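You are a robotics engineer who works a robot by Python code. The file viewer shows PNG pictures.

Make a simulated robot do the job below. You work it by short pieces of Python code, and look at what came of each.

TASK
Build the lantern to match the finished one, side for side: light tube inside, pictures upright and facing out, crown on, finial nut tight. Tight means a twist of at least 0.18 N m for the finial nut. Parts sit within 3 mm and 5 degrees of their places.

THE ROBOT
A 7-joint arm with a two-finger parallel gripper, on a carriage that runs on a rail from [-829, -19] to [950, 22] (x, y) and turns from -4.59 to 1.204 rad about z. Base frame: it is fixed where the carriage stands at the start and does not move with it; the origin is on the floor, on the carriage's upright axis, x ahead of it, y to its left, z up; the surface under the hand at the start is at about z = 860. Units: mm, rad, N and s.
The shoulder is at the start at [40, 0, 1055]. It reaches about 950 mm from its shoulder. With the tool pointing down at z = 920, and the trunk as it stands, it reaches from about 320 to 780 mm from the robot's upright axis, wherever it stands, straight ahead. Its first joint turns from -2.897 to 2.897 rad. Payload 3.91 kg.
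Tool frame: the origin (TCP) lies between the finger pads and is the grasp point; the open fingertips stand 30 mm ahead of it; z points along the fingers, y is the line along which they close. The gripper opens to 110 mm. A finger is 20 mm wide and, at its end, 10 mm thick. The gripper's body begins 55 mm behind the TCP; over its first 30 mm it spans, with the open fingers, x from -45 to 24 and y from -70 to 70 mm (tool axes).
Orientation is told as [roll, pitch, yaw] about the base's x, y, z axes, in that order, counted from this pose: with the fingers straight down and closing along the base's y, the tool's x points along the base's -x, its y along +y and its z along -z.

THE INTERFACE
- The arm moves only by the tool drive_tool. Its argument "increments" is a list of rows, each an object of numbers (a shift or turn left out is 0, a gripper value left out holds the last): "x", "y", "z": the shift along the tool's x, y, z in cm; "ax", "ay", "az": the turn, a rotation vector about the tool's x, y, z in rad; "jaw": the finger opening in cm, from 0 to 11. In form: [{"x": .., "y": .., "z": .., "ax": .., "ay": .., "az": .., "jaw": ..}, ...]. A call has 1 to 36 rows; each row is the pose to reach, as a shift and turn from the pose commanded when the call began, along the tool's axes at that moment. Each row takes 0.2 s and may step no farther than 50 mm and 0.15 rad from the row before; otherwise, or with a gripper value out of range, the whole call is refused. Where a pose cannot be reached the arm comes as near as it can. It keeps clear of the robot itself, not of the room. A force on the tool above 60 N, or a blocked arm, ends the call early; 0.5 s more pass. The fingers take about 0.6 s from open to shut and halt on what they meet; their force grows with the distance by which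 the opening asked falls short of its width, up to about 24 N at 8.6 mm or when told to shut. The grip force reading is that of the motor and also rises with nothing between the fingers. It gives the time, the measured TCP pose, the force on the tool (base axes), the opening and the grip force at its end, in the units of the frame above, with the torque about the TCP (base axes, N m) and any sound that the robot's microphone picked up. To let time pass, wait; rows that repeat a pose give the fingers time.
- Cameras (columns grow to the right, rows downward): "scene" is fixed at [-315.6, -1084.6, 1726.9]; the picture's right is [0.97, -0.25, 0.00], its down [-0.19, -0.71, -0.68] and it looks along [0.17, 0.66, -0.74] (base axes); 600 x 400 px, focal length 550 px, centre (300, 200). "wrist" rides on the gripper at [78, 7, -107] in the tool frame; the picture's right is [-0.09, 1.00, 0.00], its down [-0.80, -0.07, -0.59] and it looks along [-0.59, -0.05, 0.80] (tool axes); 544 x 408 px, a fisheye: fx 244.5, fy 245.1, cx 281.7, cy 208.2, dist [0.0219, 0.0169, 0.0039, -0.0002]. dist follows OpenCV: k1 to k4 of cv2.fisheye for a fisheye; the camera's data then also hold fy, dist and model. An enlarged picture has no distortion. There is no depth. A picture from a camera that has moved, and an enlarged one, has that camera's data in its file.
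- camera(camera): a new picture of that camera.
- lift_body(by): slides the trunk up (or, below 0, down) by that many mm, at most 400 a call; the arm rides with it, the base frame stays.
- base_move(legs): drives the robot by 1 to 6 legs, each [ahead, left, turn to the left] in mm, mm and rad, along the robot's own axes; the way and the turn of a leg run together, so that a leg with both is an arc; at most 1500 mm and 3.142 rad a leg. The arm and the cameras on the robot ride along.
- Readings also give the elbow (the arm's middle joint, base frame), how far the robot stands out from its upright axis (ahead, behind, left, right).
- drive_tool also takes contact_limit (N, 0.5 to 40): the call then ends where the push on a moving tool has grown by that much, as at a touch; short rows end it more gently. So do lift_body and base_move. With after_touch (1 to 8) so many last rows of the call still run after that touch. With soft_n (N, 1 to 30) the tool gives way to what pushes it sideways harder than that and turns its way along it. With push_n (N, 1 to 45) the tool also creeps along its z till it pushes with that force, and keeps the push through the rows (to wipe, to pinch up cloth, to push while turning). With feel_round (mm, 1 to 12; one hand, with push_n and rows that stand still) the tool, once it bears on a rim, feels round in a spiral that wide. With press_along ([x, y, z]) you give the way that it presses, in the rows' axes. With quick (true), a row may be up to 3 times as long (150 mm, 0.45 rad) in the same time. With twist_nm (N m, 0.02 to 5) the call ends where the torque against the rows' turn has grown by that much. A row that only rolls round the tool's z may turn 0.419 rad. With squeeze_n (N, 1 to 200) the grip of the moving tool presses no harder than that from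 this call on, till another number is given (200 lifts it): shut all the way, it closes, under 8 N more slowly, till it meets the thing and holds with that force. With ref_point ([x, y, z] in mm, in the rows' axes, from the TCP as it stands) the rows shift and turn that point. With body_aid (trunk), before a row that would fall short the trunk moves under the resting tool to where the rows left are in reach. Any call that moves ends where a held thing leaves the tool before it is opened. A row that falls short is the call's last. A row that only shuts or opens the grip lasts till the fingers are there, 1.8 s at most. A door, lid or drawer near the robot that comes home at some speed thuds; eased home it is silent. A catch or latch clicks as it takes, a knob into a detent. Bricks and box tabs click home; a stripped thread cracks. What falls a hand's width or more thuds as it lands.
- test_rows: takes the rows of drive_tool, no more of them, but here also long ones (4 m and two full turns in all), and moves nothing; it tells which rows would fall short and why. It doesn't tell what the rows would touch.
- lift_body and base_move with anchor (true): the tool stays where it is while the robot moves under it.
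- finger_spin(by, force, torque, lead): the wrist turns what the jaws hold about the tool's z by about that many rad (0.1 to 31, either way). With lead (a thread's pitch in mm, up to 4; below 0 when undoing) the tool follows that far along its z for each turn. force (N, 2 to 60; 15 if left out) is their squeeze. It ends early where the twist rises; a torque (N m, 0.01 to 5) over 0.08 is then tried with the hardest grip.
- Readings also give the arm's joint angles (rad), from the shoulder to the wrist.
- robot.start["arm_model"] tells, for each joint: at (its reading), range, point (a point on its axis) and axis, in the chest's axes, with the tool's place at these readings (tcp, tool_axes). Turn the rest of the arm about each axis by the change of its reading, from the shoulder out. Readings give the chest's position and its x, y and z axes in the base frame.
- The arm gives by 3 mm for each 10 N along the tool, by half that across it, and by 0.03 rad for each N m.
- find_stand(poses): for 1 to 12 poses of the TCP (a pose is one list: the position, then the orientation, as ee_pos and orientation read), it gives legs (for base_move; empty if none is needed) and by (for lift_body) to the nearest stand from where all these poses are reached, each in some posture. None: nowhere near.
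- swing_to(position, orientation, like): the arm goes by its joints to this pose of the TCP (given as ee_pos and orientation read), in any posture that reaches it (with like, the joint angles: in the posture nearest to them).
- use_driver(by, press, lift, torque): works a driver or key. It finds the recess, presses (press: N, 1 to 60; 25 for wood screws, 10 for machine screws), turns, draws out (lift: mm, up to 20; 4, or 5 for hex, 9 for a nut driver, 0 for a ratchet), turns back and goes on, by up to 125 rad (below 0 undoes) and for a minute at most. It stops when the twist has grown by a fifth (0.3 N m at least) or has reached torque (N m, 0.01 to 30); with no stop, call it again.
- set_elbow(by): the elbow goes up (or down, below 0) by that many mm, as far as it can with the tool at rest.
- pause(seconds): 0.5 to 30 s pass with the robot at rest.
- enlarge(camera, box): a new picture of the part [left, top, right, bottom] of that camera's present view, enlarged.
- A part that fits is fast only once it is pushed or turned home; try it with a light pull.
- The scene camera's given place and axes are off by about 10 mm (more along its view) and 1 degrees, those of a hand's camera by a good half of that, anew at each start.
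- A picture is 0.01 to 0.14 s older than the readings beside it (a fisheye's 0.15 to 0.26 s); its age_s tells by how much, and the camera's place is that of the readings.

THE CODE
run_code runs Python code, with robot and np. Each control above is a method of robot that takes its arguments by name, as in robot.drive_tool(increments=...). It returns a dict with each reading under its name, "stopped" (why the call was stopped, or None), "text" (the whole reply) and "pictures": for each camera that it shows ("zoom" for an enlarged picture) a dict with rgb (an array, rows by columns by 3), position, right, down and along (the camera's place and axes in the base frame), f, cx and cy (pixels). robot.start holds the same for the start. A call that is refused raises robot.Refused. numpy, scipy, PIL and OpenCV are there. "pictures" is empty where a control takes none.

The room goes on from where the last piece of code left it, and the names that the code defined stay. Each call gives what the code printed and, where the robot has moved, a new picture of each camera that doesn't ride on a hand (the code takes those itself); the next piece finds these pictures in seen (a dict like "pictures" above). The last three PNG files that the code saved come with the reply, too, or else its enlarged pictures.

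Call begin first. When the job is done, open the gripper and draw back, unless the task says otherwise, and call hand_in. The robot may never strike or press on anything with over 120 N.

Request:
begin()

```text
The code runs in /workdir/runs/start0.
t: 0.0
ee_pos: [237.4, -419.4, 1208.5]
orientation: [0.0, 0.0, 0.0]
force: [-0.7, 0.3, 0.0]
wrist_torque: [0.03, 0.03, 0.01]
finger_gap: 110.2
grip_force: 0.0
joint angles: [1.096, 0.173, -0.044, 1.529, 0.007, 1.44, -1.14]
elbow: [84.1, -92.1, 1421.1]
trunk travel left (down, up): [-500.0, 90.0]
robot x, y, heading: [-1.6, 3.1, -0.003]
stands out: [1163.0, 1042.0, 220.0, 490.0]
chest position: [0.0, -0.8, 1053.9]
chest axes: [[1.0, 0.0, 0.0], [0.0, 1.0, 0.0], [0.0, 0.0, 1.0]]
at 0 s; pictures: scene
```

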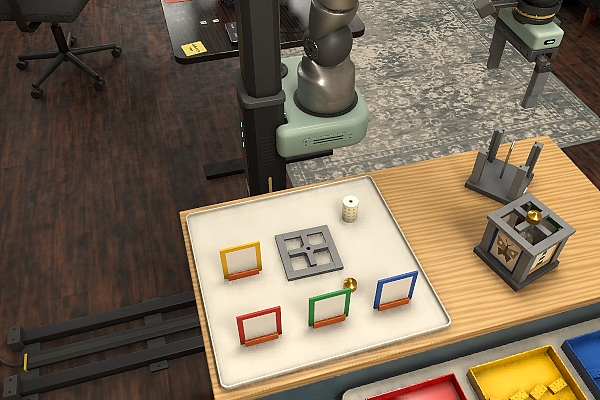

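```python
import numpy as np, cv2
from PIL import Image
print(robot.start.keys())
print(robot.start['arm_model'])
print(robot.start['text'])
r=robot.camera(camera='wrist')
p=r['pictures']['wrist']
print({k:v for k,v in p.items() if k!='rgb'})
Image.fromarray(p['rgb']).save('w.png')
r=robot.enlarge(camera='scene',box=[440,110,600,300])
Image.fromarray(r['pictures']['zoom']['rgb']).save('z1.png')
print({k:v for k,v in r['pictures']['zoom'].items() if k!='rgb'}, r['pictures']['zoom']['rgb'].shape)
r=robot.enlarge(camera='scene',box=[180,170,460,390])
Image.fromarray(r['pictures']['zoom']['rgb']).save('z2.png')
```

```text
dict_keys(['stopped', 'text', 't', 'ee_pos', 'orientation', 'force', 'wrist_torque', 'finger_gap', 'grip_force', 'joint angles', 'elbow', 'trunk travel left (down, up)', 'robot x, y, heading', 'stands out', 'chest position', 'chest axes', 'pictures', 'arm_model'])
{'at': [1.09537, 0.17226, -0.04363, 1.52961, 0.00768, 1.43972, -1.13935], 'range': [[-2.86234, 2.86234], [-1.46608, 2.05949], [-2.56563, 2.56563], [0.03491, 2.56563], [-2.86234, 2.86234], [-2.00713, 2.00713], [-3.00197, 3.00197]], 'point': [[40.0, 0.0, -160.0], [40.0, 0.0, 0.0], [48.9, -17.4, 112.3], [85.4, -91.7, 367.9], [135.5, -199.9, 390.3], [236.9, -420.3, 358.4], [236.9, -420.3, 288.4]], 'axis': [[0.0, 0.0, -1.0], [0.8891, 0.4577, 0.0], [0.0785, -0.1524, 0.9852], [0.9079, 0.419, -0.0075], [0.4146, -0.9006, -0.1306], [0.9084, 0.4181, 0.0], [0.0001, -0.0001, -1.0]], 'slides': [False, False, False, False, False, False, False], 'tcp': [237.0, -420.3, 153.4], 'tool_axes': [[-1.0, 0.0, -0.0001], [0.0, 1.0, -0.0001], [0.0001, -0.0001, -1.0]]}
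t: 0.0
ee_pos: [237.4, -419.4, 1208.5]
orientation: [0.0, 0.0, 0.0]
force: [-0.7, 0.3, 0.0]
wrist_torque: [0.03, 0.03, 0.01]
finger_gap: 110.2
grip_force: 0.0
joint angles: [1.096, 0.173, -0.044, 1.529, 0.007, 1.44, -1.14]
elbow: [84.1, -92.1, 1421.1]
trunk travel left (down, up): [-500.0, 90.0]
robot x, y, heading: [-1.6, 3.1, -0.003]
stands out: [1163.0, 1042.0, 220.0, 490.0]
chest position: [0.0, -0.8, 1053.9]
chest axes: [[1.0, 0.0, 0.0], [0.0, 1.0, 0.0], [0.0, 0.0, 1.0]]
{'position': array([ 159.9, -413.8, 1316.6]), 'right': array([8.87e-02, 9.96e-01, 6.00e-04]), 'down': array([ 0.8001, -0.0717,  0.5956]), 'along': array([ 0.5932, -0.0524, -0.8034]), 'f': 244.5, 'cx': 281.7, 'cy': 208.2, 'fy': 245.1, 'dist': array([ 0.0219,  0.0169,  0.0039, -0.0002]), 'model': 'fisheye', 'age_s': 0.196}
{'position': array([ -315.6, -1084.6,  1726.9]), 'right': array([ 0.9673, -0.2538,  0.    ]), 'down': array([-0.1865, -0.711 , -0.678 ]), 'along': array([ 0.1721,  0.6558, -0.7351]), 'f': 1156.8, 'cx': -31.6, 'cy': 189.5, 'age_s': 0.036} (400, 600, 3)
at 0 s; pictures: w.png, z1.png, z2.png
```

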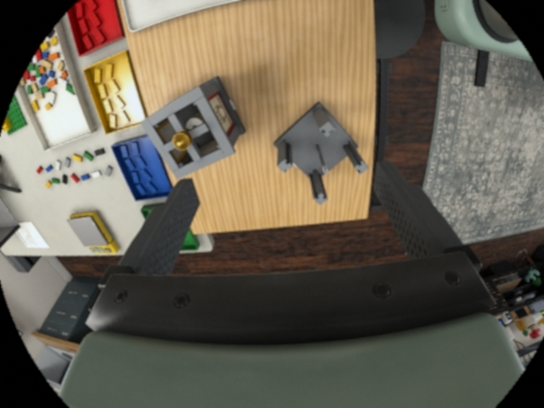

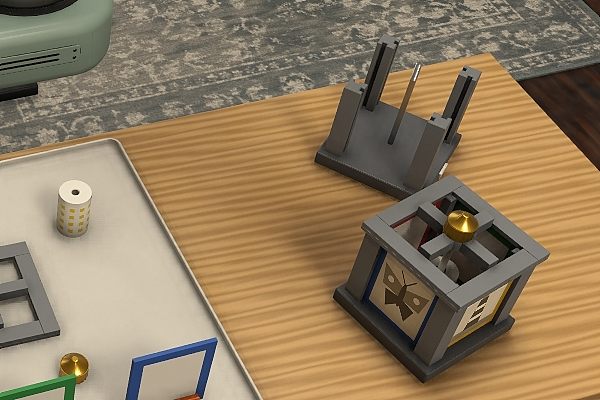

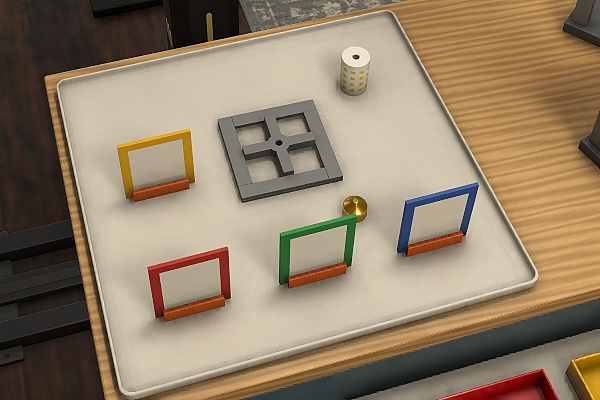

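```python
def zoom(cam,box,name):
    r=robot.enlarge(camera=cam,box=box)
    p=r['pictures']['zoom']
    Image.fromarray(p['rgb']).save(name)
    return p
z1=zoom('scene',[450,120,570,210],'z1.png')
z2=zoom('scene',[450,190,600,295],'z2.png')
z3=zoom('wrist',[130,60,380,220],'z3.png')
print({k:v for k,v in z3.items() if k!='rgb'},z3['rgb'].shape)
```

```text
{'position': array([ 159.9, -413.8, 1316.6]), 'right': array([8.87e-02, 9.96e-01, 6.00e-04]), 'down': array([ 0.8001, -0.0717,  0.5956]), 'along': array([ 0.5932, -0.0524, -0.8034]), 'f': 422.6, 'cx': 340.8, 'cy': 426.4, 'age_s': 0.196} (544, 544, 3)
at 0 s; pictures: z1.png, z2.png, z3.png
```

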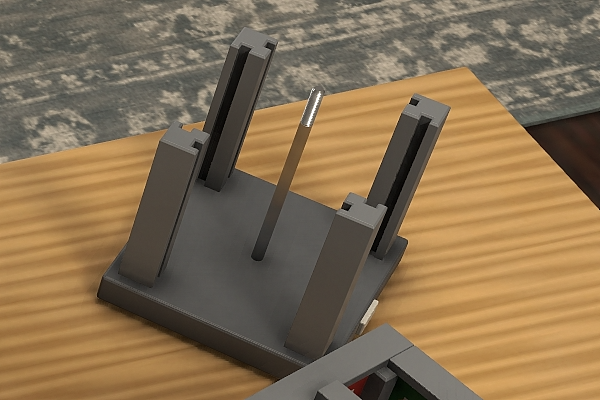

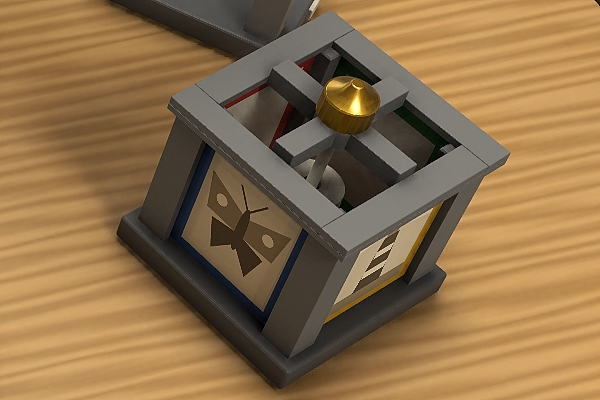

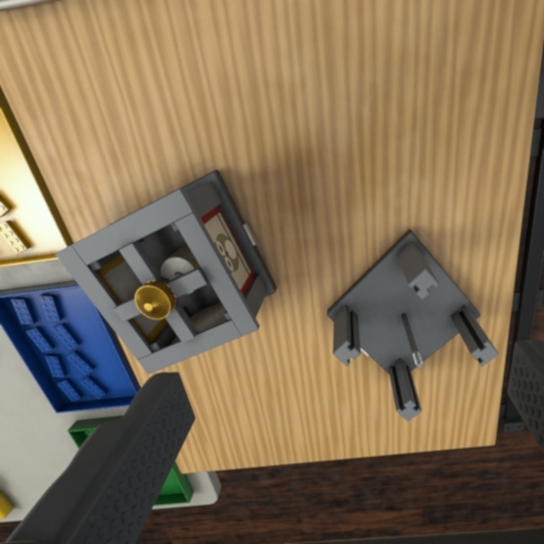

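```python
from scipy.spatial.transform import Rotation as Rot
import pickle, time
R0=np.diag([-1.,1,-1])
def o2R(o): return Rot.from_euler('xyz',o).as_matrix()@R0
def R2o(R): return Rot.from_matrix(R@R0.T).as_euler('xyz')
def ray(p,u,v):
    if p.get('model')=='fisheye':
        x=(u-p['cx'])/p['f']; y=(v-p['cy'])/p['fy']
        td=np.hypot(x,y); t=td; k=p['dist']
        for i in range(20):
            t=td/(1+k[0]*t**2+k[1]*t**4+k[2]*t**6+k[3]*t**8)
        s=np.sin(t)/max(td,1e-9)
        d=np.array([x*s,y*s,np.cos(t)])
    else:
        d=np.array([(u-p['cx'])/p['f'],(v-p['cy'])/p['f'],1.])
    w=d[0]*np.array(p['right'])+d[1]*np.array(p['down'])+d[2]*np.array(p['along'])
    return np.array(p['position'],float),w/np.linalg.norm(w)
def onz(p,u,v,z):
    o,d=ray(p,u,v); return o+d*(z-o[2])/d[2]
def proj(p,X):
    X=np.atleast_2d(X)-np.array(p['position'])
    c=np.stack([X@p['right'],X@p['down'],X@p['along']],1)
    if p.get('model')=='fisheye':
        r=np.hypot(c[:,0],c[:,1]); t=np.arctan2(r,c[:,2]);k=p['dist']
        td=t*(1+k[0]*t**2+k[1]*t**4+k[2]*t**6+k[3]*t**8)
        return np.stack([p['cx']+p['f']*td*c[:,0]/r,p['cy']+p['fy']*td*c[:,1]/r],1)
    return np.stack([p['cx']+p['f']*c[:,0]/c[:,2],p['cy']+p['f']*c[:,1]/c[:,2]],1)
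def tri(obs):
    A=np.zeros((3,3));b=np.zeros(3)
    rs=[ray(*o) for o in obs]
    for o,d in rs:
        M=np.eye(3)-np.outer(d,d);A+=M;b+=M@o
    X=np.linalg.solve(A,b)
    return X,[round(float(np.linalg.norm((np.eye(3)-np.outer(d,d))@(X-o))),2) for o,d in rs]
np.set_printoptions(precision=3,suppress=True,linewidth=160)
sc=robot.start['pictures']['scene']
for n,(u,v,z) in dict(yel=(245,278,865),red=(262,343,865),grn=(330,325,865),blu=(395,308,865),crown=(309,252,868),tube=(350,218,865),nut=(350,286,870),frame=(500,178,872),model=(515,262,872),tabc=(548,135,860),tabc2=(180,211,860)).items():
    print(n,onz(sc,u,v,z))
print('rod top',tri([(z1,317,89),(z3,420,364)]))
print('rod base',tri([(z1,258,259),(z3,404,315)]))
print('nut top',tri([(z2,353,86),(z3,152,303)]))
```

```text
yel [-264.997 -482.991  865.   ]
red [-262.013 -622.87   865.   ]
grn [-138.744 -619.206  865.   ]
blu [ -15.174 -615.93   865.   ]
crown [-132.599 -456.636  868.   ]
tube [ -26.512 -391.019  865.   ]
nut [ -80.365 -553.444  870.   ]
frame [ 326.379 -369.855  872.   ]
model [ 242.18  -582.914  872.   ]
tabc [ 519.296 -256.804  860.   ]
tabc2 [-365.243 -277.542  860.   ]
rod top (array([ 345.35 , -355.429,  967.832]), [6.46, 6.46])
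rod base (array([ 345.923, -356.416,  853.783]), [4.68, 4.68])
nut top (array([ 258.926, -567.146,  995.201]), [6.25, 6.25])
at 0 s; pictures: none, as the robot has not moved
```

```python
S={'r':robot.start}
def upd(r):
    if 'ee_pos' in r: S['r']=r
    return r
def cur():
    r=S['r']; return np.array(r['ee_pos'],float),o2R(r['orientation'])
def brief(r=None):
    r=r or S['r']
    print('pos',np.array(r['ee_pos']),'ori',np.array(r['orientation']),'F',r['force'],'T',r['wrist_torque'],'gap',r['finger_gap'],'gf',r['grip_force'],'stop',r['stopped'])
def mkrows(P,R,jaw=None,step=30,astep=0.12,frm=None,ease=False):
    p0,Rc=frm or cur()
    d=Rc.T@(np.array(P,float)-p0); rv=Rot.from_matrix(Rc.T@R).as_rotvec()
    n=int(max(1,np.ceil(np.linalg.norm(d)/step),np.ceil(np.linalg.norm(rv)/astep)))
    rows=[]
    for i in range(1,n+1):
        s=i/n
        row=dict(x=d[0]*s/10,y=d[1]*s/10,z=d[2]*s/10,ax=rv[0]*s,ay=rv[1]*s,az=rv[2]*s)
        if jaw is not None: row['jaw']=jaw/10
        rows.append({k:float(v) for k,v in row.items()})
    return rows
def goto(P,R=None,jaw=None,step=30,astep=0.12,quiet=False,**kw):
    if R is None: R=cur()[1]
    R=np.array(R,float)
    if R.shape==(3,): R=o2R(R)
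    while True:
        rows=mkrows(P,R,jaw,step,astep)
        more=len(rows)>36
        r=upd(robot.drive_tool(increments=rows[:36],**kw))
        if r['stopped'] or not more: break
    if not quiet or r['stopped']: brief(r)
    return r
def test(P,R):
    R=np.array(R,float)
    if R.shape==(3,): R=o2R(R)
    r=robot.test_rows(increments=mkrows(P,R,step=60,astep=0.2))
    return r['text']
DB={}
def snap(name,save=True):
    r=upd(robot.pause(seconds=0.5))
    p=robot.camera(camera='wrist')['pictures']['wrist']
    p['tcp']=cur(); DB[name]=p
    if save: Image.fromarray(p['rgb']).save(name+'.png')
    return p
def zoomw(box,name,save=True):
    p=robot.enlarge(camera='wrist',box=[float(b) for b in box])['pictures']['zoom']
    p['tcp']=cur(); DB[name]=p
    if save: Image.fromarray(p['rgb']).save(name+'.png')
    return p
print(test([290,-360,1120],[0,0,0]))
for y in (0.8,1.57,-0.8,-1.57):
    print(y,test([290,-360,1120],[0,0,y]))
r=goto([290,-360,1120],[0,0,0])
print(r['text'])
p=snap('a0')
```

```text
every row is in reach
0.8 every row is in reach
1.57 every row is in reach
-0.8 every row is in reach
-1.57 every row is in reach
pos [ 290.6 -361.5 1120.3] ori [ 0.     0.002 -0.002] F [-0.6, -0.5, 0.2] T [-0.01, -0.02, 0.03] gap 110.2 gf 0.1 stop None
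t: 1.2
ee_pos: [290.6, -361.5, 1120.3]
orientation: [0.0, 0.002, -0.002]
force: [-0.6, -0.5, 0.2]
wrist_torque: [-0.01, -0.02, 0.03]
finger_gap: 110.2
grip_force: 0.1
joint angles: [0.977, 0.143, 0.012, 1.819, -0.003, 1.182, -0.963]
elbow: [90.2, -74.5, 1424.5]
joints allow a turn about the tool's z of: [4.014, -2.094]
trunk travel left (down, up): [-500.0, 90.0]
robot x, y, heading: [-1.6, 3.1, -0.003]
stands out: [1163.0, 1042.0, 220.0, 431.0]
chest position: [0.0, -0.9, 1053.9]
chest axes: [[1.0, 0.0, 0.0], [0.0, 1.0, 0.0001], [0.0, -0.0001, 1.0]]
at 2 s; pictures: scene, a0.png
```

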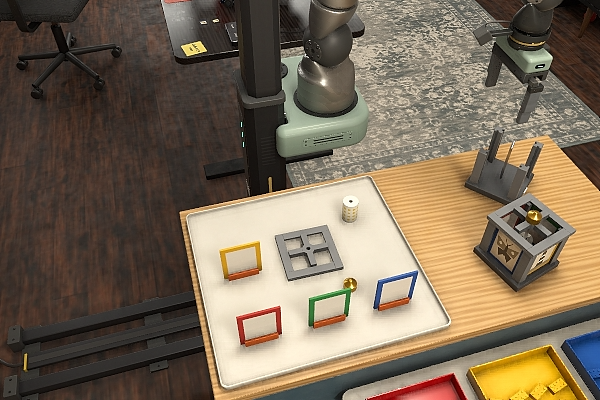

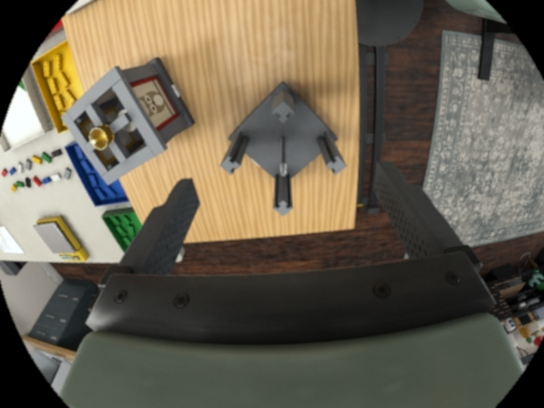

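```python
def Rz(a): return Rot.from_euler('z',a).as_matrix()
def zoomat(X,half,name,save=True):
    p=robot.camera(camera='wrist')['pictures']['wrist']
    u,v=proj(p,X)[0]
    return zoomw([max(0,u-half),max(0,v-half),min(544,u+half),min(408,v+half)],name,save)
C=np.array([345,-356,910.])
views=[(0,[-35,0,1080]),(0.8,[-35,0,1080]),(1.6,[-35,0,1080]),(-0.8,[-35,0,1080]),(-1.6,[-35,0,1080]),(-2.4,[-35,0,1080])]
for i,(yaw,off) in enumerate(views):
    P=np.array([C[0],C[1],0])+Rz(yaw)@np.array(off,float)
    t=test(P,[0,0,yaw])
    if 'every' not in t: print(i,t); continue
    goto(P,[0,0,yaw])
    snap(f'f{i}',False)
    p=zoomat(C,85,f'fz{i}',False)
    print(p['f'],p['cx'],p['cy'],p['rgb'].shape)
def sheet(names,out,cols=2):
    ims=[DB[n]['rgb'] if isinstance(n,str) else n for n in names]
    h=max(i.shape[0] for i in ims);w=max(i.shape[1] for i in ims)
    rows=(len(ims)+cols-1)//cols
    M=np.zeros((rows*h,cols*w,3),np.uint8)
    for k,i in enumerate(ims): M[k//cols*h:k//cols*h+i.shape[0],k%cols*w:k%cols*w+i.shape[1]]=i
    Image.fromarray(M).save(out)
sheet([n for n in DB if n.startswith('fz')],'s.png',3)
```

```text
pos [ 308.4 -354.5 1076.5] ori [0. 0. 0.] F [0.8, 0.8, -1.0] T [0.0, 0.0, -0.01] gap 110.2 gf 0.0 stop None
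668.5 264.9 466.7 (544, 544, 3)
pos [ 321.4 -383.  1083.2] ori [ 0.004 -0.001  0.802] F [0.4, -0.4, 0.3] T [-0.03, 0.0, 0.01] gap 110.2 gf 0.1 stop None
666.4 260.0 472.4 (544, 544, 3)
pos [ 344.9 -390.3 1079.9] ori [-0.001  0.005  1.6  ] F [0.5, 0.5, 0.3] T [0.0, -0.01, -0.01] gap 110.2 gf 0.1 stop None
667.2 262.4 471.5 (544, 544, 3)
pos [ 321.3 -329.5 1079.6] ori [ 0.005  0.    -0.806] F [0.5, -0.2, 0.6] T [-0.05, 0.01, -0.01] gap 110.2 gf 0.1 stop None
666.0 268.9 474.1 (544, 544, 3)
pos [ 346.2 -320.6 1078.9] ori [-0.001 -0.001 -1.601] F [0.4, -0.9, -0.3] T [0.0, 0.0, 0.04] gap 110.2 gf 0.0 stop None
666.8 265.9 472.3 (544, 544, 3)
pos [ 370.7 -332.9 1081.2] ori [-0.004  0.    -2.4  ] F [-0.5, 0.3, -0.6] T [-0.05, 0.02, 0.01] gap 110.2 gf 0.1 stop None
665.6 263.1 475.6 (544, 544, 3)
at 17 s; pictures: scene, s.png
```

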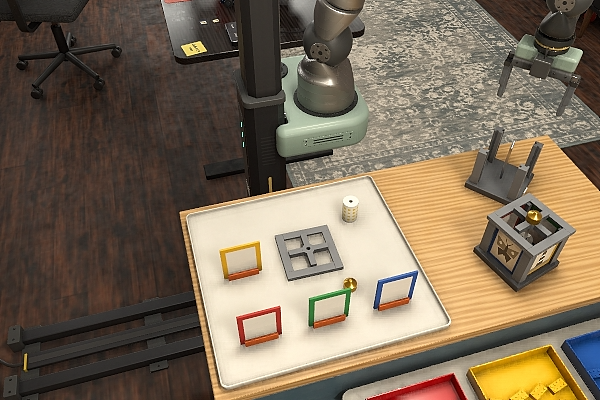

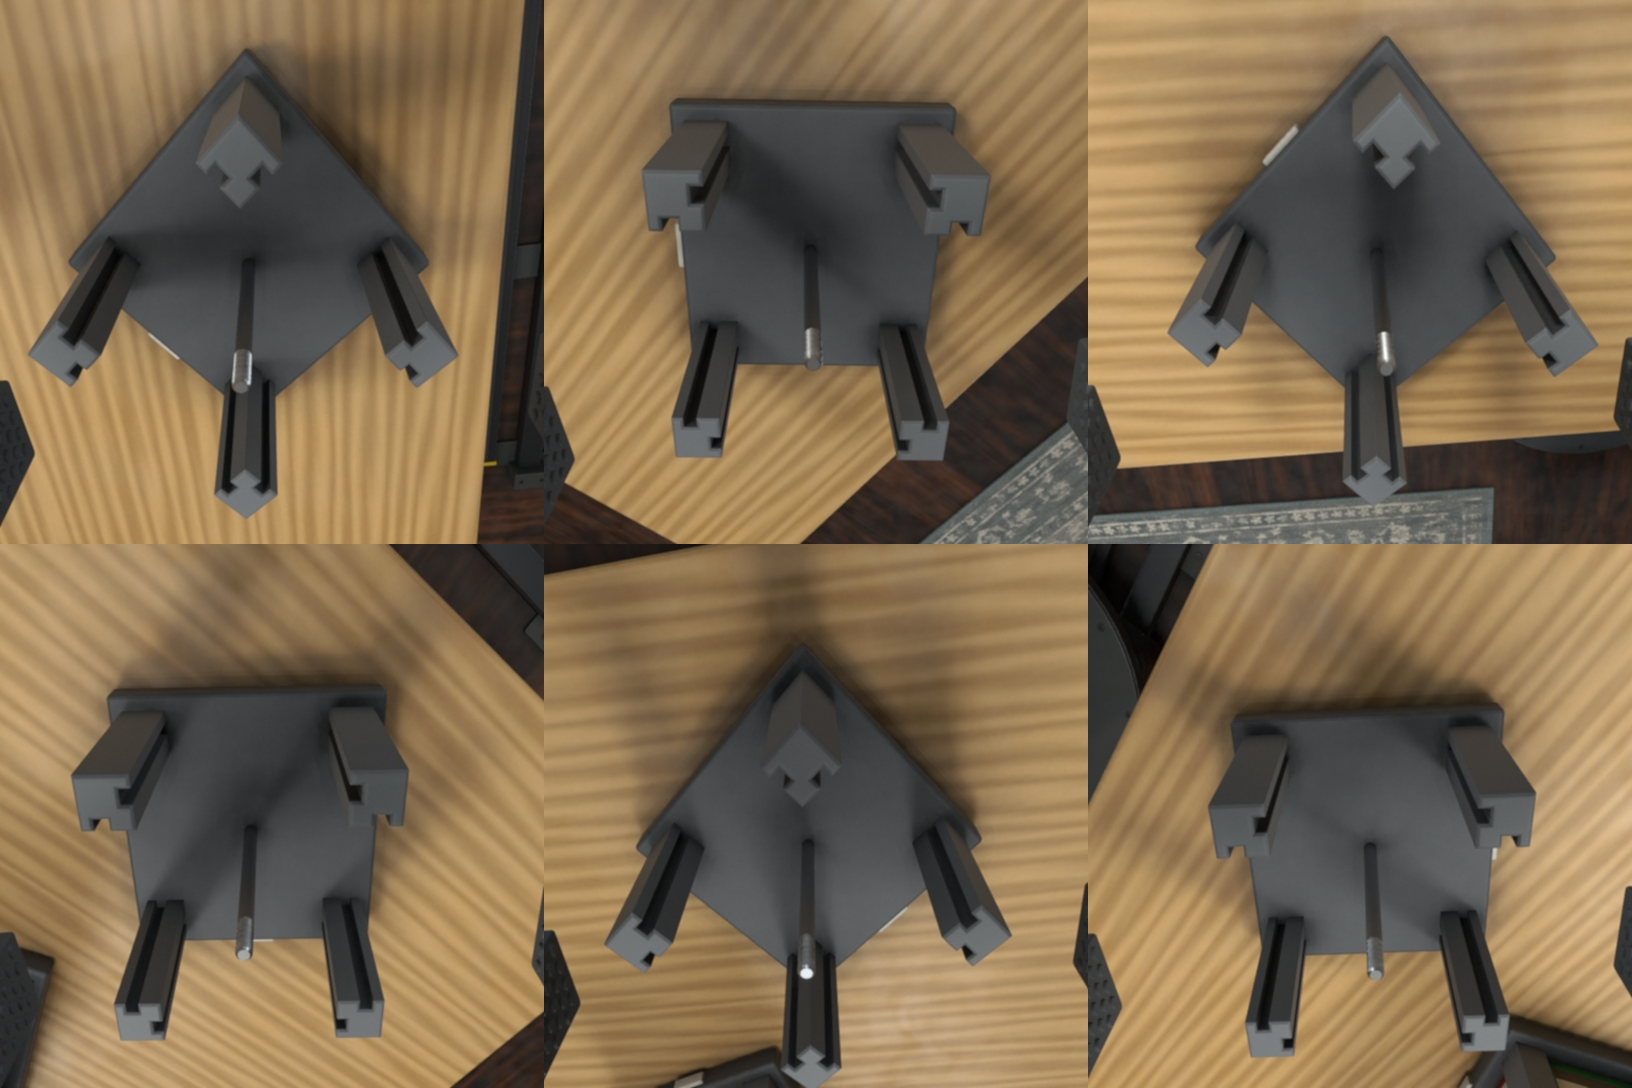

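```python
for n,p in DB.items():
    t,R=p['tcp']
    Rc=np.stack([p['right'],p['down'],p['along']],1)
    print(n,t,R2o(R),R.T@(p['position']-t),Rot.from_matrix(R.T@Rc).as_rotvec())
print(S['r']['text'])
print(repr(S['r']['ee_pos']),repr(S['r']['orientation']),repr(DB['f5']['position']),repr(DB['f5']['right']))
for i in range(3):
    r=robot.pause(seconds=0.5); brief(r)
```

```text
a0 [ 290.5 -361.4 1120.8] [0. 0. 0.] [  79.2    5.1 -106.3] [-0.482 -0.528  1.597]
f0 [ 308.4 -354.6 1076.7] [0. 0. 0.] [  77.     6.4 -107.4] [-0.481 -0.527  1.597]
fz0 [ 308.4 -354.6 1076.7] [0. 0. 0.] [  77.     6.4 -107.4] [-0.481 -0.527  1.597]
f1 [ 321.4 -383.  1083.1] [0.003 0.001 0.801] [  78.428    7.128 -106.501] [-0.484 -0.527  1.599]
fz1 [ 321.4 -383.  1083.1] [0.003 0.001 0.801] [  78.428    7.128 -106.501] [-0.484 -0.527  1.599]
f2 [ 345.1 -390.4 1080.1] [0.    0.004 1.6  ] [  78.873    6.393 -106.385] [-0.483 -0.531  1.599]
fz2 [ 345.1 -390.4 1080.1] [0.    0.004 1.6  ] [  78.873    6.393 -106.385] [-0.483 -0.531  1.599]
f3 [ 321.4 -329.5 1079.6] [ 0.003  0.    -0.802] [  76.628    6.835 -109.28 ] [-0.482 -0.525  1.598]
fz3 [ 321.4 -329.5 1079.6] [ 0.003  0.    -0.802] [  76.628    6.835 -109.28 ] [-0.482 -0.525  1.598]
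f4 [ 346.  -320.8 1078.9] [ 0.     0.    -1.599] [  77.06    8.13 -108.5 ] [-0.48  -0.526  1.596]
fz4 [ 346.  -320.8 1078.9] [ 0.     0.    -1.599] [  77.06    8.13 -108.5 ] [-0.48  -0.526  1.596]
f5 [ 370.8 -333.  1081.1] [-0.004  0.    -2.399] [  77.04     7.026 -108.129] [-0.481 -0.525  1.598]
fz5 [ 370.8 -333.  1081.1] [-0.004  0.    -2.399] [  77.04     7.026 -108.129] [-0.481 -0.525  1.598]
t: 17.4
ee_pos: [370.8, -333.0, 1081.1]
orientation: [-0.004, 0.0, -2.399]
force: [0.4, 0.4, 0.1]
mean force: [-0.13, 0.14, 0.44]
wrist_torque: [0.02, -0.02, -0.01]
finger_gap: 110.2
grip_force: 0.1
joint angles: [0.618, 0.258, -0.202, 1.782, 0.058, 1.11, 1.56]
elbow: [145.3, -80.9, 1413.8]
trunk travel left (down, up): [-500.0, 90.0]
robot x, y, heading: [-1.6, 3.1, -0.003]
stands out: [1163.0, 1042.0, 220.0, 392.0]
chest position: [0.0, -0.8, 1054.4]
chest axes: [[1.0, 0.0, 0.0], [0.0, 1.0, 0.0], [0.0, 0.0, 1.0]]
[370.8, -333.0, 1081.1] [-0.004, 0.0, -2.399] array([ 432.6, -286.4, 1189.2]) array([ 0.608, -0.794, -0.004])
pos [ 370.8 -333.  1081.2] ori [-0.004  0.    -2.399] F [0.5, 0.6, 0.5] T [-0.02, -0.03, 0.01] gap 110.2 gf 0.0 stop None
pos [ 370.8 -333.  1081.2] ori [-0.004  0.    -2.399] F [0.4, 0.4, 0.0] T [-0.02, 0.0, 0.02] gap 110.2 gf 0.1 stop None
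pos [ 370.8 -333.  1081.1] ori [-0.004  0.    -2.399] F [-0.2, 0.4, -0.9] T [0.0, 0.03, -0.04] gap 110.2 gf 0.1 stop None
at 19 s; pictures: scene
```

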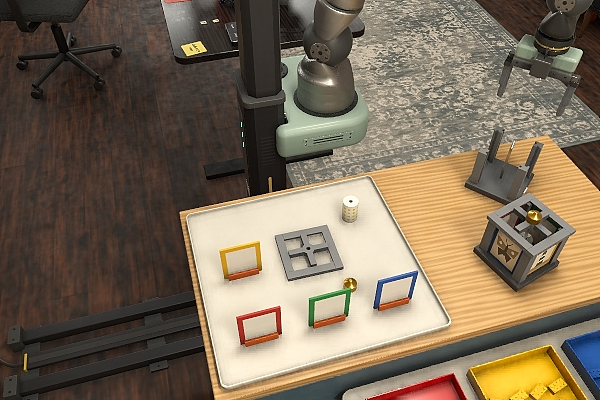

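```python
S['cmd']=(np.array([370.7,-333.3,1080.6]),o2R([0,0,-2.4]))
def drive(rows,**kw):
    p0,Rc=S['cmd']
    r=upd(robot.drive_tool(increments=rows,**kw))
    if r['stopped'] or any(k in kw for k in('push_n','soft_n','feel_round')):
        S['cmd']=cur()
    else:
        w=rows[-1]
        S['cmd']=(p0+Rc@np.array([w.get(k,0) for k in 'xyz'])*10,Rc@Rot.from_rotvec([w.get(k,0) for k in('ax','ay','az')]).as_matrix())
    return r
def asR(R):
    if R is None: return S['cmd'][1]
    R=np.array(R,float)
    return o2R(R) if R.shape==(3,) else R
def goto(P,R=None,jaw=None,step=30,astep=0.12,quiet=False,**kw):
    R=asR(R)
    while True:
        rows=mkrows(P,R,jaw,step,astep,frm=S['cmd'])
        more=len(rows)>36
        r=drive(rows[:36],**kw)
        if r['stopped'] or not more: break
    if not quiet or r['stopped']: brief(r); print('   err',cur()[0]-S['cmd'][0])
    return r
def test(P,R):
    r=robot.test_rows(increments=mkrows(P,asR(R),step=60,astep=0.2,frm=S['cmd']))
    return r['text']
def snap(name,save=True):
    r=upd(robot.pause(seconds=0.5))
    p=robot.camera(camera='wrist')['pictures']['wrist']
    p['tcp']=cur(); p['cmd']=S['cmd']; p['q']=r['joint angles']; DB[name]=p
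    if save: Image.fromarray(p['rgb']).save(name+'.png')
    return p
def zoomw(box,name,save=True):
    p=robot.enlarge(camera='wrist',box=[float(b) for b in box])['pictures']['zoom']
    p['tcp']=cur(); p['cmd']=S['cmd']; DB[name]=p
    if save: Image.fromarray(p['rgb']).save(name+'.png')
    return p
M=np.array([255,-570,920.])
goto([370,-500,1100],[0,0,-2.4])
snap('m0',False); zoomat(M,80,'mz0',False)
goto([255,-450,1100],[0,0,-1.57])
snap('m1',False); zoomat(M,80,'mz1',False)
sheet(['m0','mz0','m1','mz1'],'s.png')
for P in ([-20,-480,1060],[-140,-480,1060],[-260,-480,1060],[-260,-380,1060]): print(test(P,[0,0,-1.57]))
```

```text
pos [ 372.2 -500.  1098.6] ori [-0.006  0.002 -2.399] F [-0.1, -0.7, 0.0] T [-0.03, -0.01, -0.01] gap 110.2 gf 0.1 stop None
   err [ 2.2 -0.  -1.4]
pos [ 255.1 -448.  1101.6] ori [-0.002  0.002 -1.569] F [-1.0, 0.0, 0.0] T [-0.03, 0.02, -0.03] gap 110.2 gf 0.1 stop None
   err [0.1 2.  1.6]
every row is in reach
every row is in reach
every row is in reach
every row is in reach
at 23 s; pictures: scene, s.png
```

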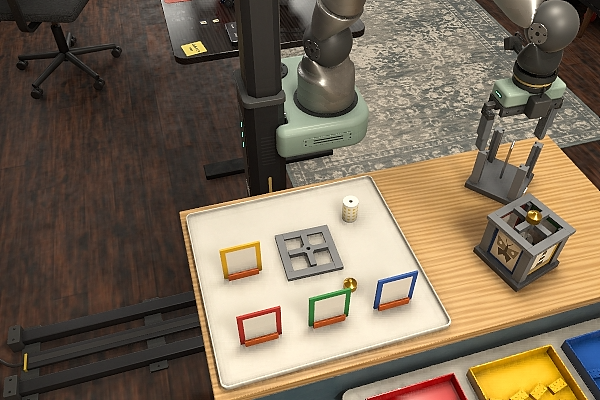

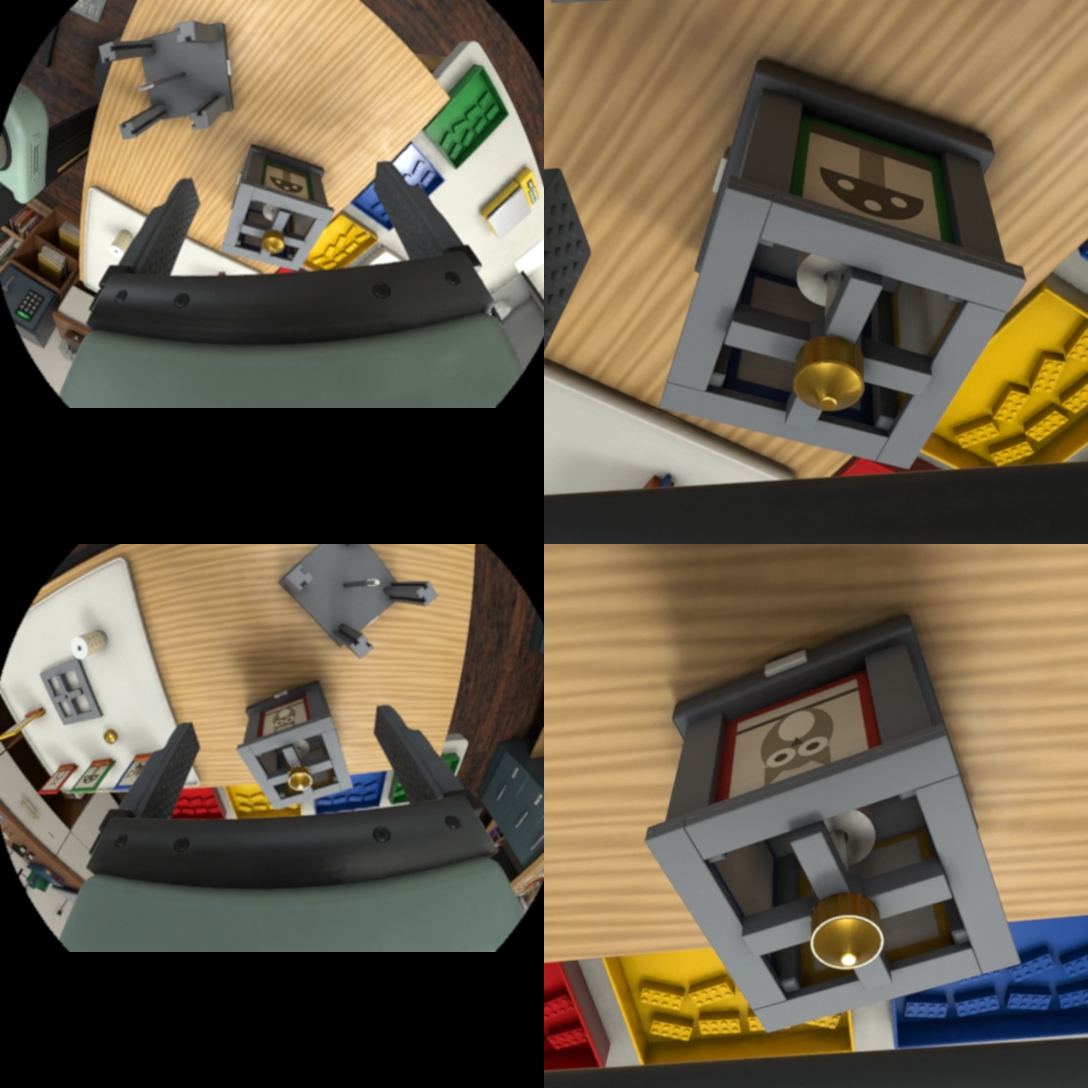

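```python
goto([-20,-480,1060],[0,0,-1.57])
snap('p0',False); zoomat([-15,-616,900],55,'pz0',False)
goto([-140,-480,1060],[0,0,-1.57])
snap('p1',False); zoomat([-139,-619,900],55,'pz1',False)
goto([-260,-480,1060],[0,0,-1.57])
snap('p2',False); zoomat([-262,-622,900],55,'pz2',False)
goto([-260,-360,1060],[0,0,-1.57])
snap('p3',False); zoomat([-265,-483,900],55,'pz3',False)
sheet(['p0','p1','p2','p3'],'s.png')
sheet([DB[f'pz{i}']['rgb'][::-1,::-1] for i in range(4)],'s2.png')
```

```text
pos [ -20.4 -478.9 1058.2] ori [ 0.002  0.002 -1.57 ] F [-0.1, 0.0, 0.1] T [-0.01, 0.05, -0.02] gap 110.2 gf 0.1 stop None
   err [-0.4  1.1 -1.8]
pos [-139.2 -480.6 1061.2] ori [ 0.002  0.002 -1.57 ] F [0.0, -0.2, -0.6] T [0.02, 0.02, 0.05] gap 110.2 gf 0.2 stop None
   err [ 0.8 -0.6  1.2]
pos [-256.3 -480.1 1060.1] ori [ 0.002  0.002 -1.568] F [0.5, -0.7, -0.3] T [0.0, 0.01, -0.03] gap 110.2 gf 0.0 stop None
   err [ 3.7 -0.1  0.1]
pos [-259.2 -358.6 1062.7] ori [ 0.001  0.    -1.57 ] F [-0.2, -0.8, -0.3] T [0.02, 0.0, -0.02] gap 110.2 gf 0.1 stop None
   err [0.8 1.4 2.7]
at 32 s; pictures: scene, s.png, s2.png
```

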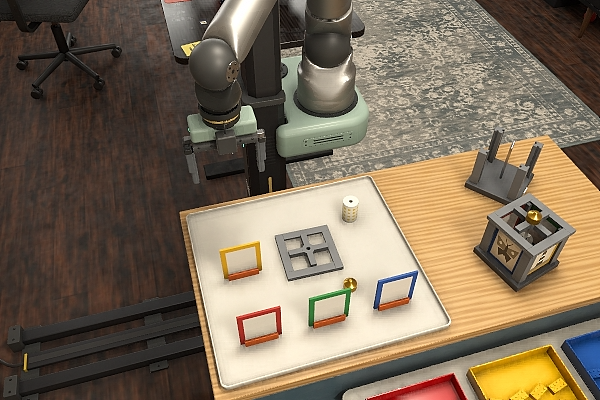

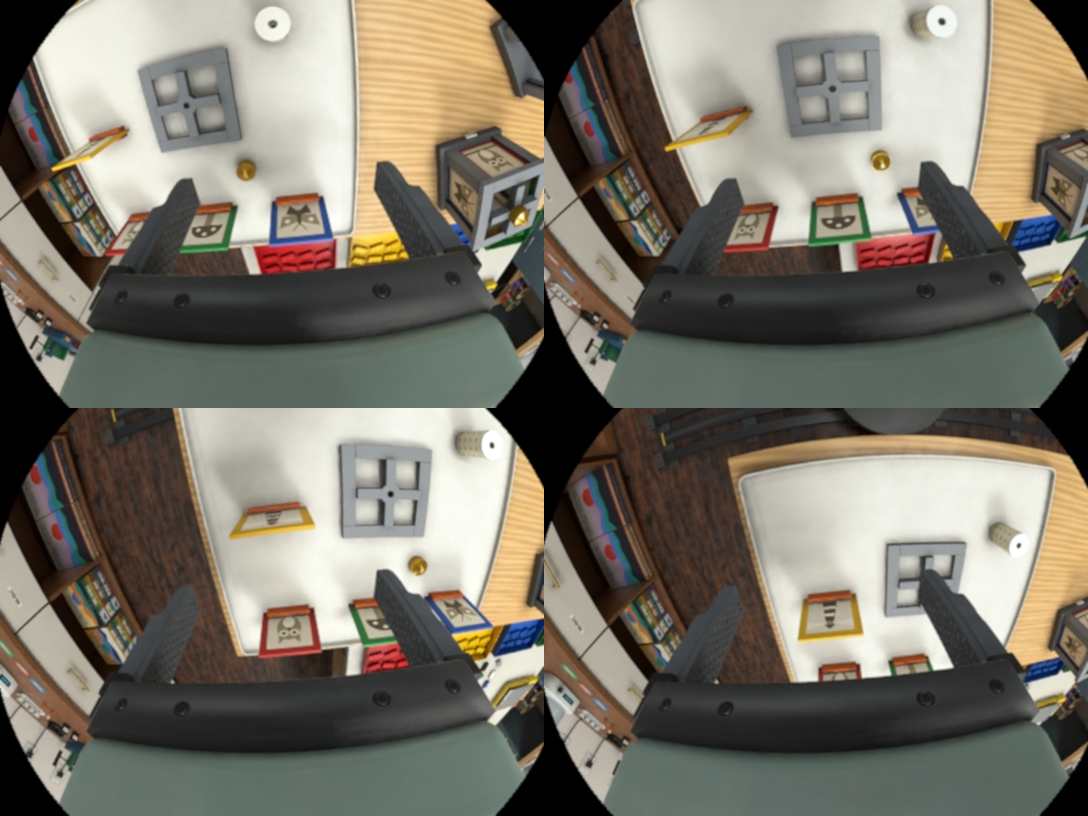

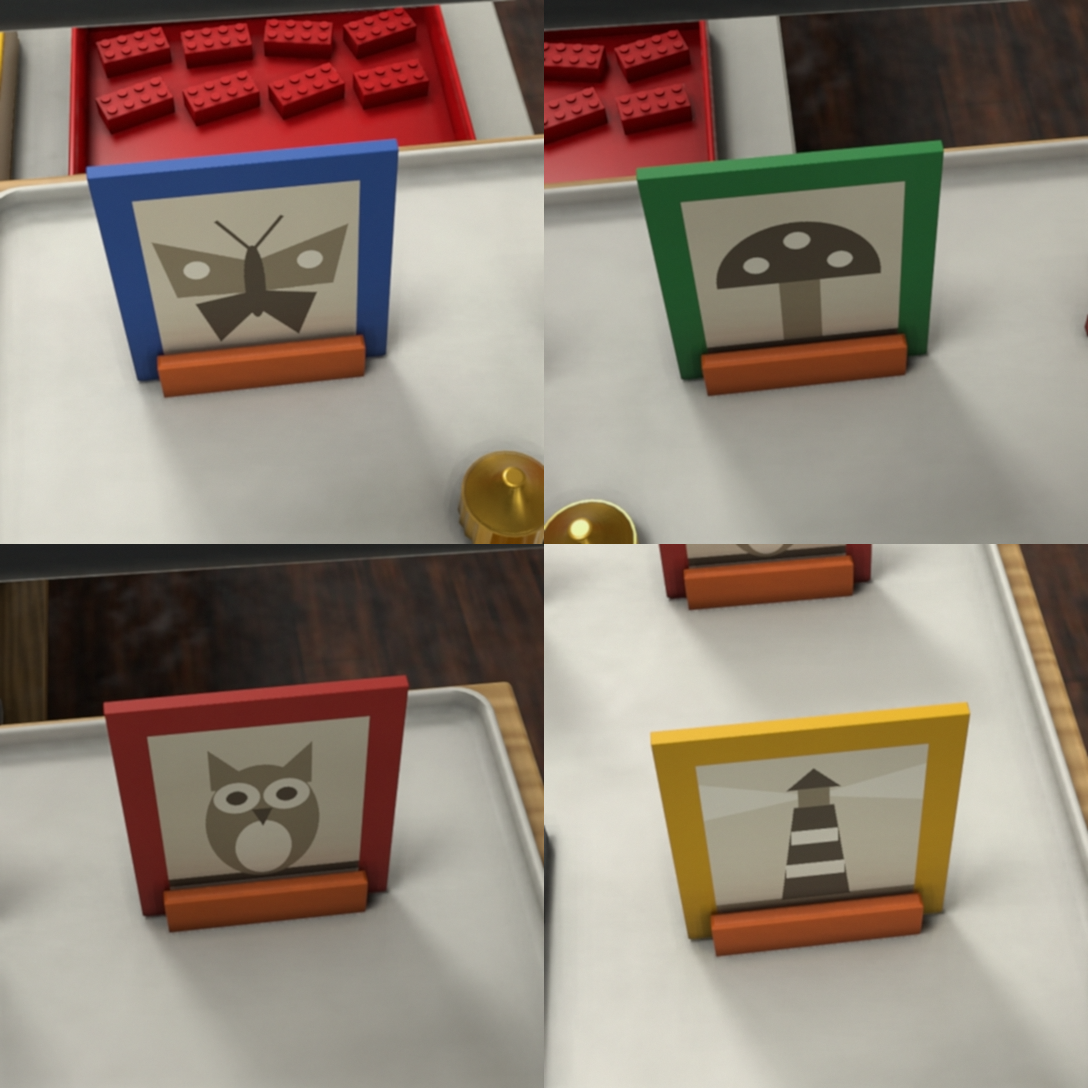

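```python
for n,p in DB.items():
    if 'cmd' in p and 'z' not in n:
        t,R=p['tcp']; c,Rc=p['cmd']
        Rcam=np.stack([p['right'],p['down'],p['along']],1)
        print(n,'read-cmd',t-c,'cam-cmd',p['position']-Rc@np.array([78,7,-107])-c,Rot.from_matrix(Rc.T@Rcam).as_rotvec())
def lookpose(X,yaw,tilt,dist):
    # tool tilted so that camera looks more straight down (tilt>0), point X at ~15deg above the optical axis
    R=o2R([0,0,yaw])@Rot.from_rotvec([0,tilt,0]).as_matrix()
    d=np.array([-np.sin(0.35),-0.03,np.cos(0.35)])
    cam=np.array(X)-dist*(R@d)
    return cam-R@np.array([78,7,-107.]),R
T=np.array([-100,-480,865.])
for i,(yaw,tilt) in enumerate([(-1.57,0.35),(-0.8,0.0),(0,0.35),(0.8,0)]):
    P,R=lookpose(T,yaw,tilt,300)
    t=test(P,R); print(P,R2o(R),t)
```

```text
m0 read-cmd [ 2.3 -0.  -1.7] cam-cmd [ 2.655 -0.924 -1.1  ] [-0.479 -0.529  1.593]
m1 read-cmd [0.1 1.5 1.1] cam-cmd [-0.638 -0.506  1.4  ] [-0.482 -0.526  1.598]
p0 read-cmd [ 0.1  1.  -1.7] cam-cmd [-1.038 -0.306 -1.5  ] [-0.479 -0.526  1.598]
p1 read-cmd [ 0.7 -0.5  1.3] cam-cmd [ 0.762 -0.006  3.2  ] [-0.481 -0.525  1.598]
p2 read-cmd [ 3.2  0.  -0.2] cam-cmd [ 2.762 -1.606  1.4  ] [-0.482 -0.525  1.599]
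p3 read-cmd [0.6 1.8 3. ] cam-cmd [0.762 1.694 2.7  ] [-0.481 -0.524  1.599]
[ -97.971 -516.579 1037.741] [ 0.    0.35 -1.57] every row is in reach
[-115.892 -460.766 1039.812] [ 0.   0.  -0.8] every row is in reach
[ -63.419 -478.    1037.741] [0.   0.35 0.  ] every row is in reach
[-118.761 -496.447 1039.812] [0.  0.  0.8] every row is in reach
at 32 s; pictures: scene
```

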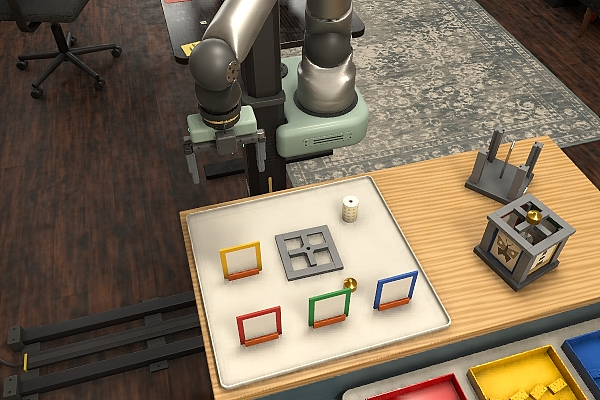

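```python
for i,(yaw,tilt) in enumerate([(-1.57,0.35),(-2.4,0.0),(-0.8,0.0),(0,0.35),(0.8,0),(0,-0.25)]):
    P,R=lookpose(T,yaw,tilt,310)
    t=test(P,R)
    if 'every' not in t: print(i,t); continue
    goto(P,R)
    snap(f't{i}',False); zoomat([-110,-470,865],95,f'tz{i}',False)
sheet([n for n in DB if n.startswith('tz')],'s.png',3)
sheet([n for n in DB if n[0]=='t' and 'z' not in n],'s2.png',3)
```

```text
pos [ -97.1 -517.2 1046.2] ori [ 0.003  0.353 -1.572] F [-0.2, -0.1, -0.2] T [0.02, -0.01, -0.02] gap 110.2 gf 0.1 stop None
   err [ 0.571 -0.621 -1.541]
pos [ -77.  -463.6 1047.9] ori [ 0.003  0.003 -2.399] F [-0.3, -0.2, 0.1] T [0.02, -0.02, -0.02] gap 110.2 gf 0.3 stop None
   err [ 0.579 -1.018 -1.306]
pos [-117.9 -459.7 1049.3] ori [ 0.    -0.003 -0.799] F [0.8, 0.0, -0.2] T [-0.04, 0.03, -0.03] gap 110.2 gf 0.0 stop None
   err [ 0.166 -1.602  0.094]
pos [ -65.7 -477.8 1045.5] ori [0.003 0.346 0.003] F [0.0, -0.8, 0.7] T [0.0, 0.0, 0.01] gap 110.2 gf 0.0 stop None
   err [-2.281 -0.1   -2.241]
pos [-121.8 -499.5 1049.3] ori [-0.003 -0.001  0.802] F [0.0, -0.2, 0.5] T [0.02, 0.0, 0.05] gap 110.2 gf 0.0 stop None
   err [-0.434 -0.802  0.094]
pos [-173.  -477.3 1036.8] ori [-0.001 -0.254 -0.004] F [-0.2, -0.1, 0.4] T [0.02, -0.01, -0.02] gap 110.2 gf 0.0 stop None
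   err [-0.008  0.4    0.322]
at 48 s; pictures: scene, s.png, s2.png
```

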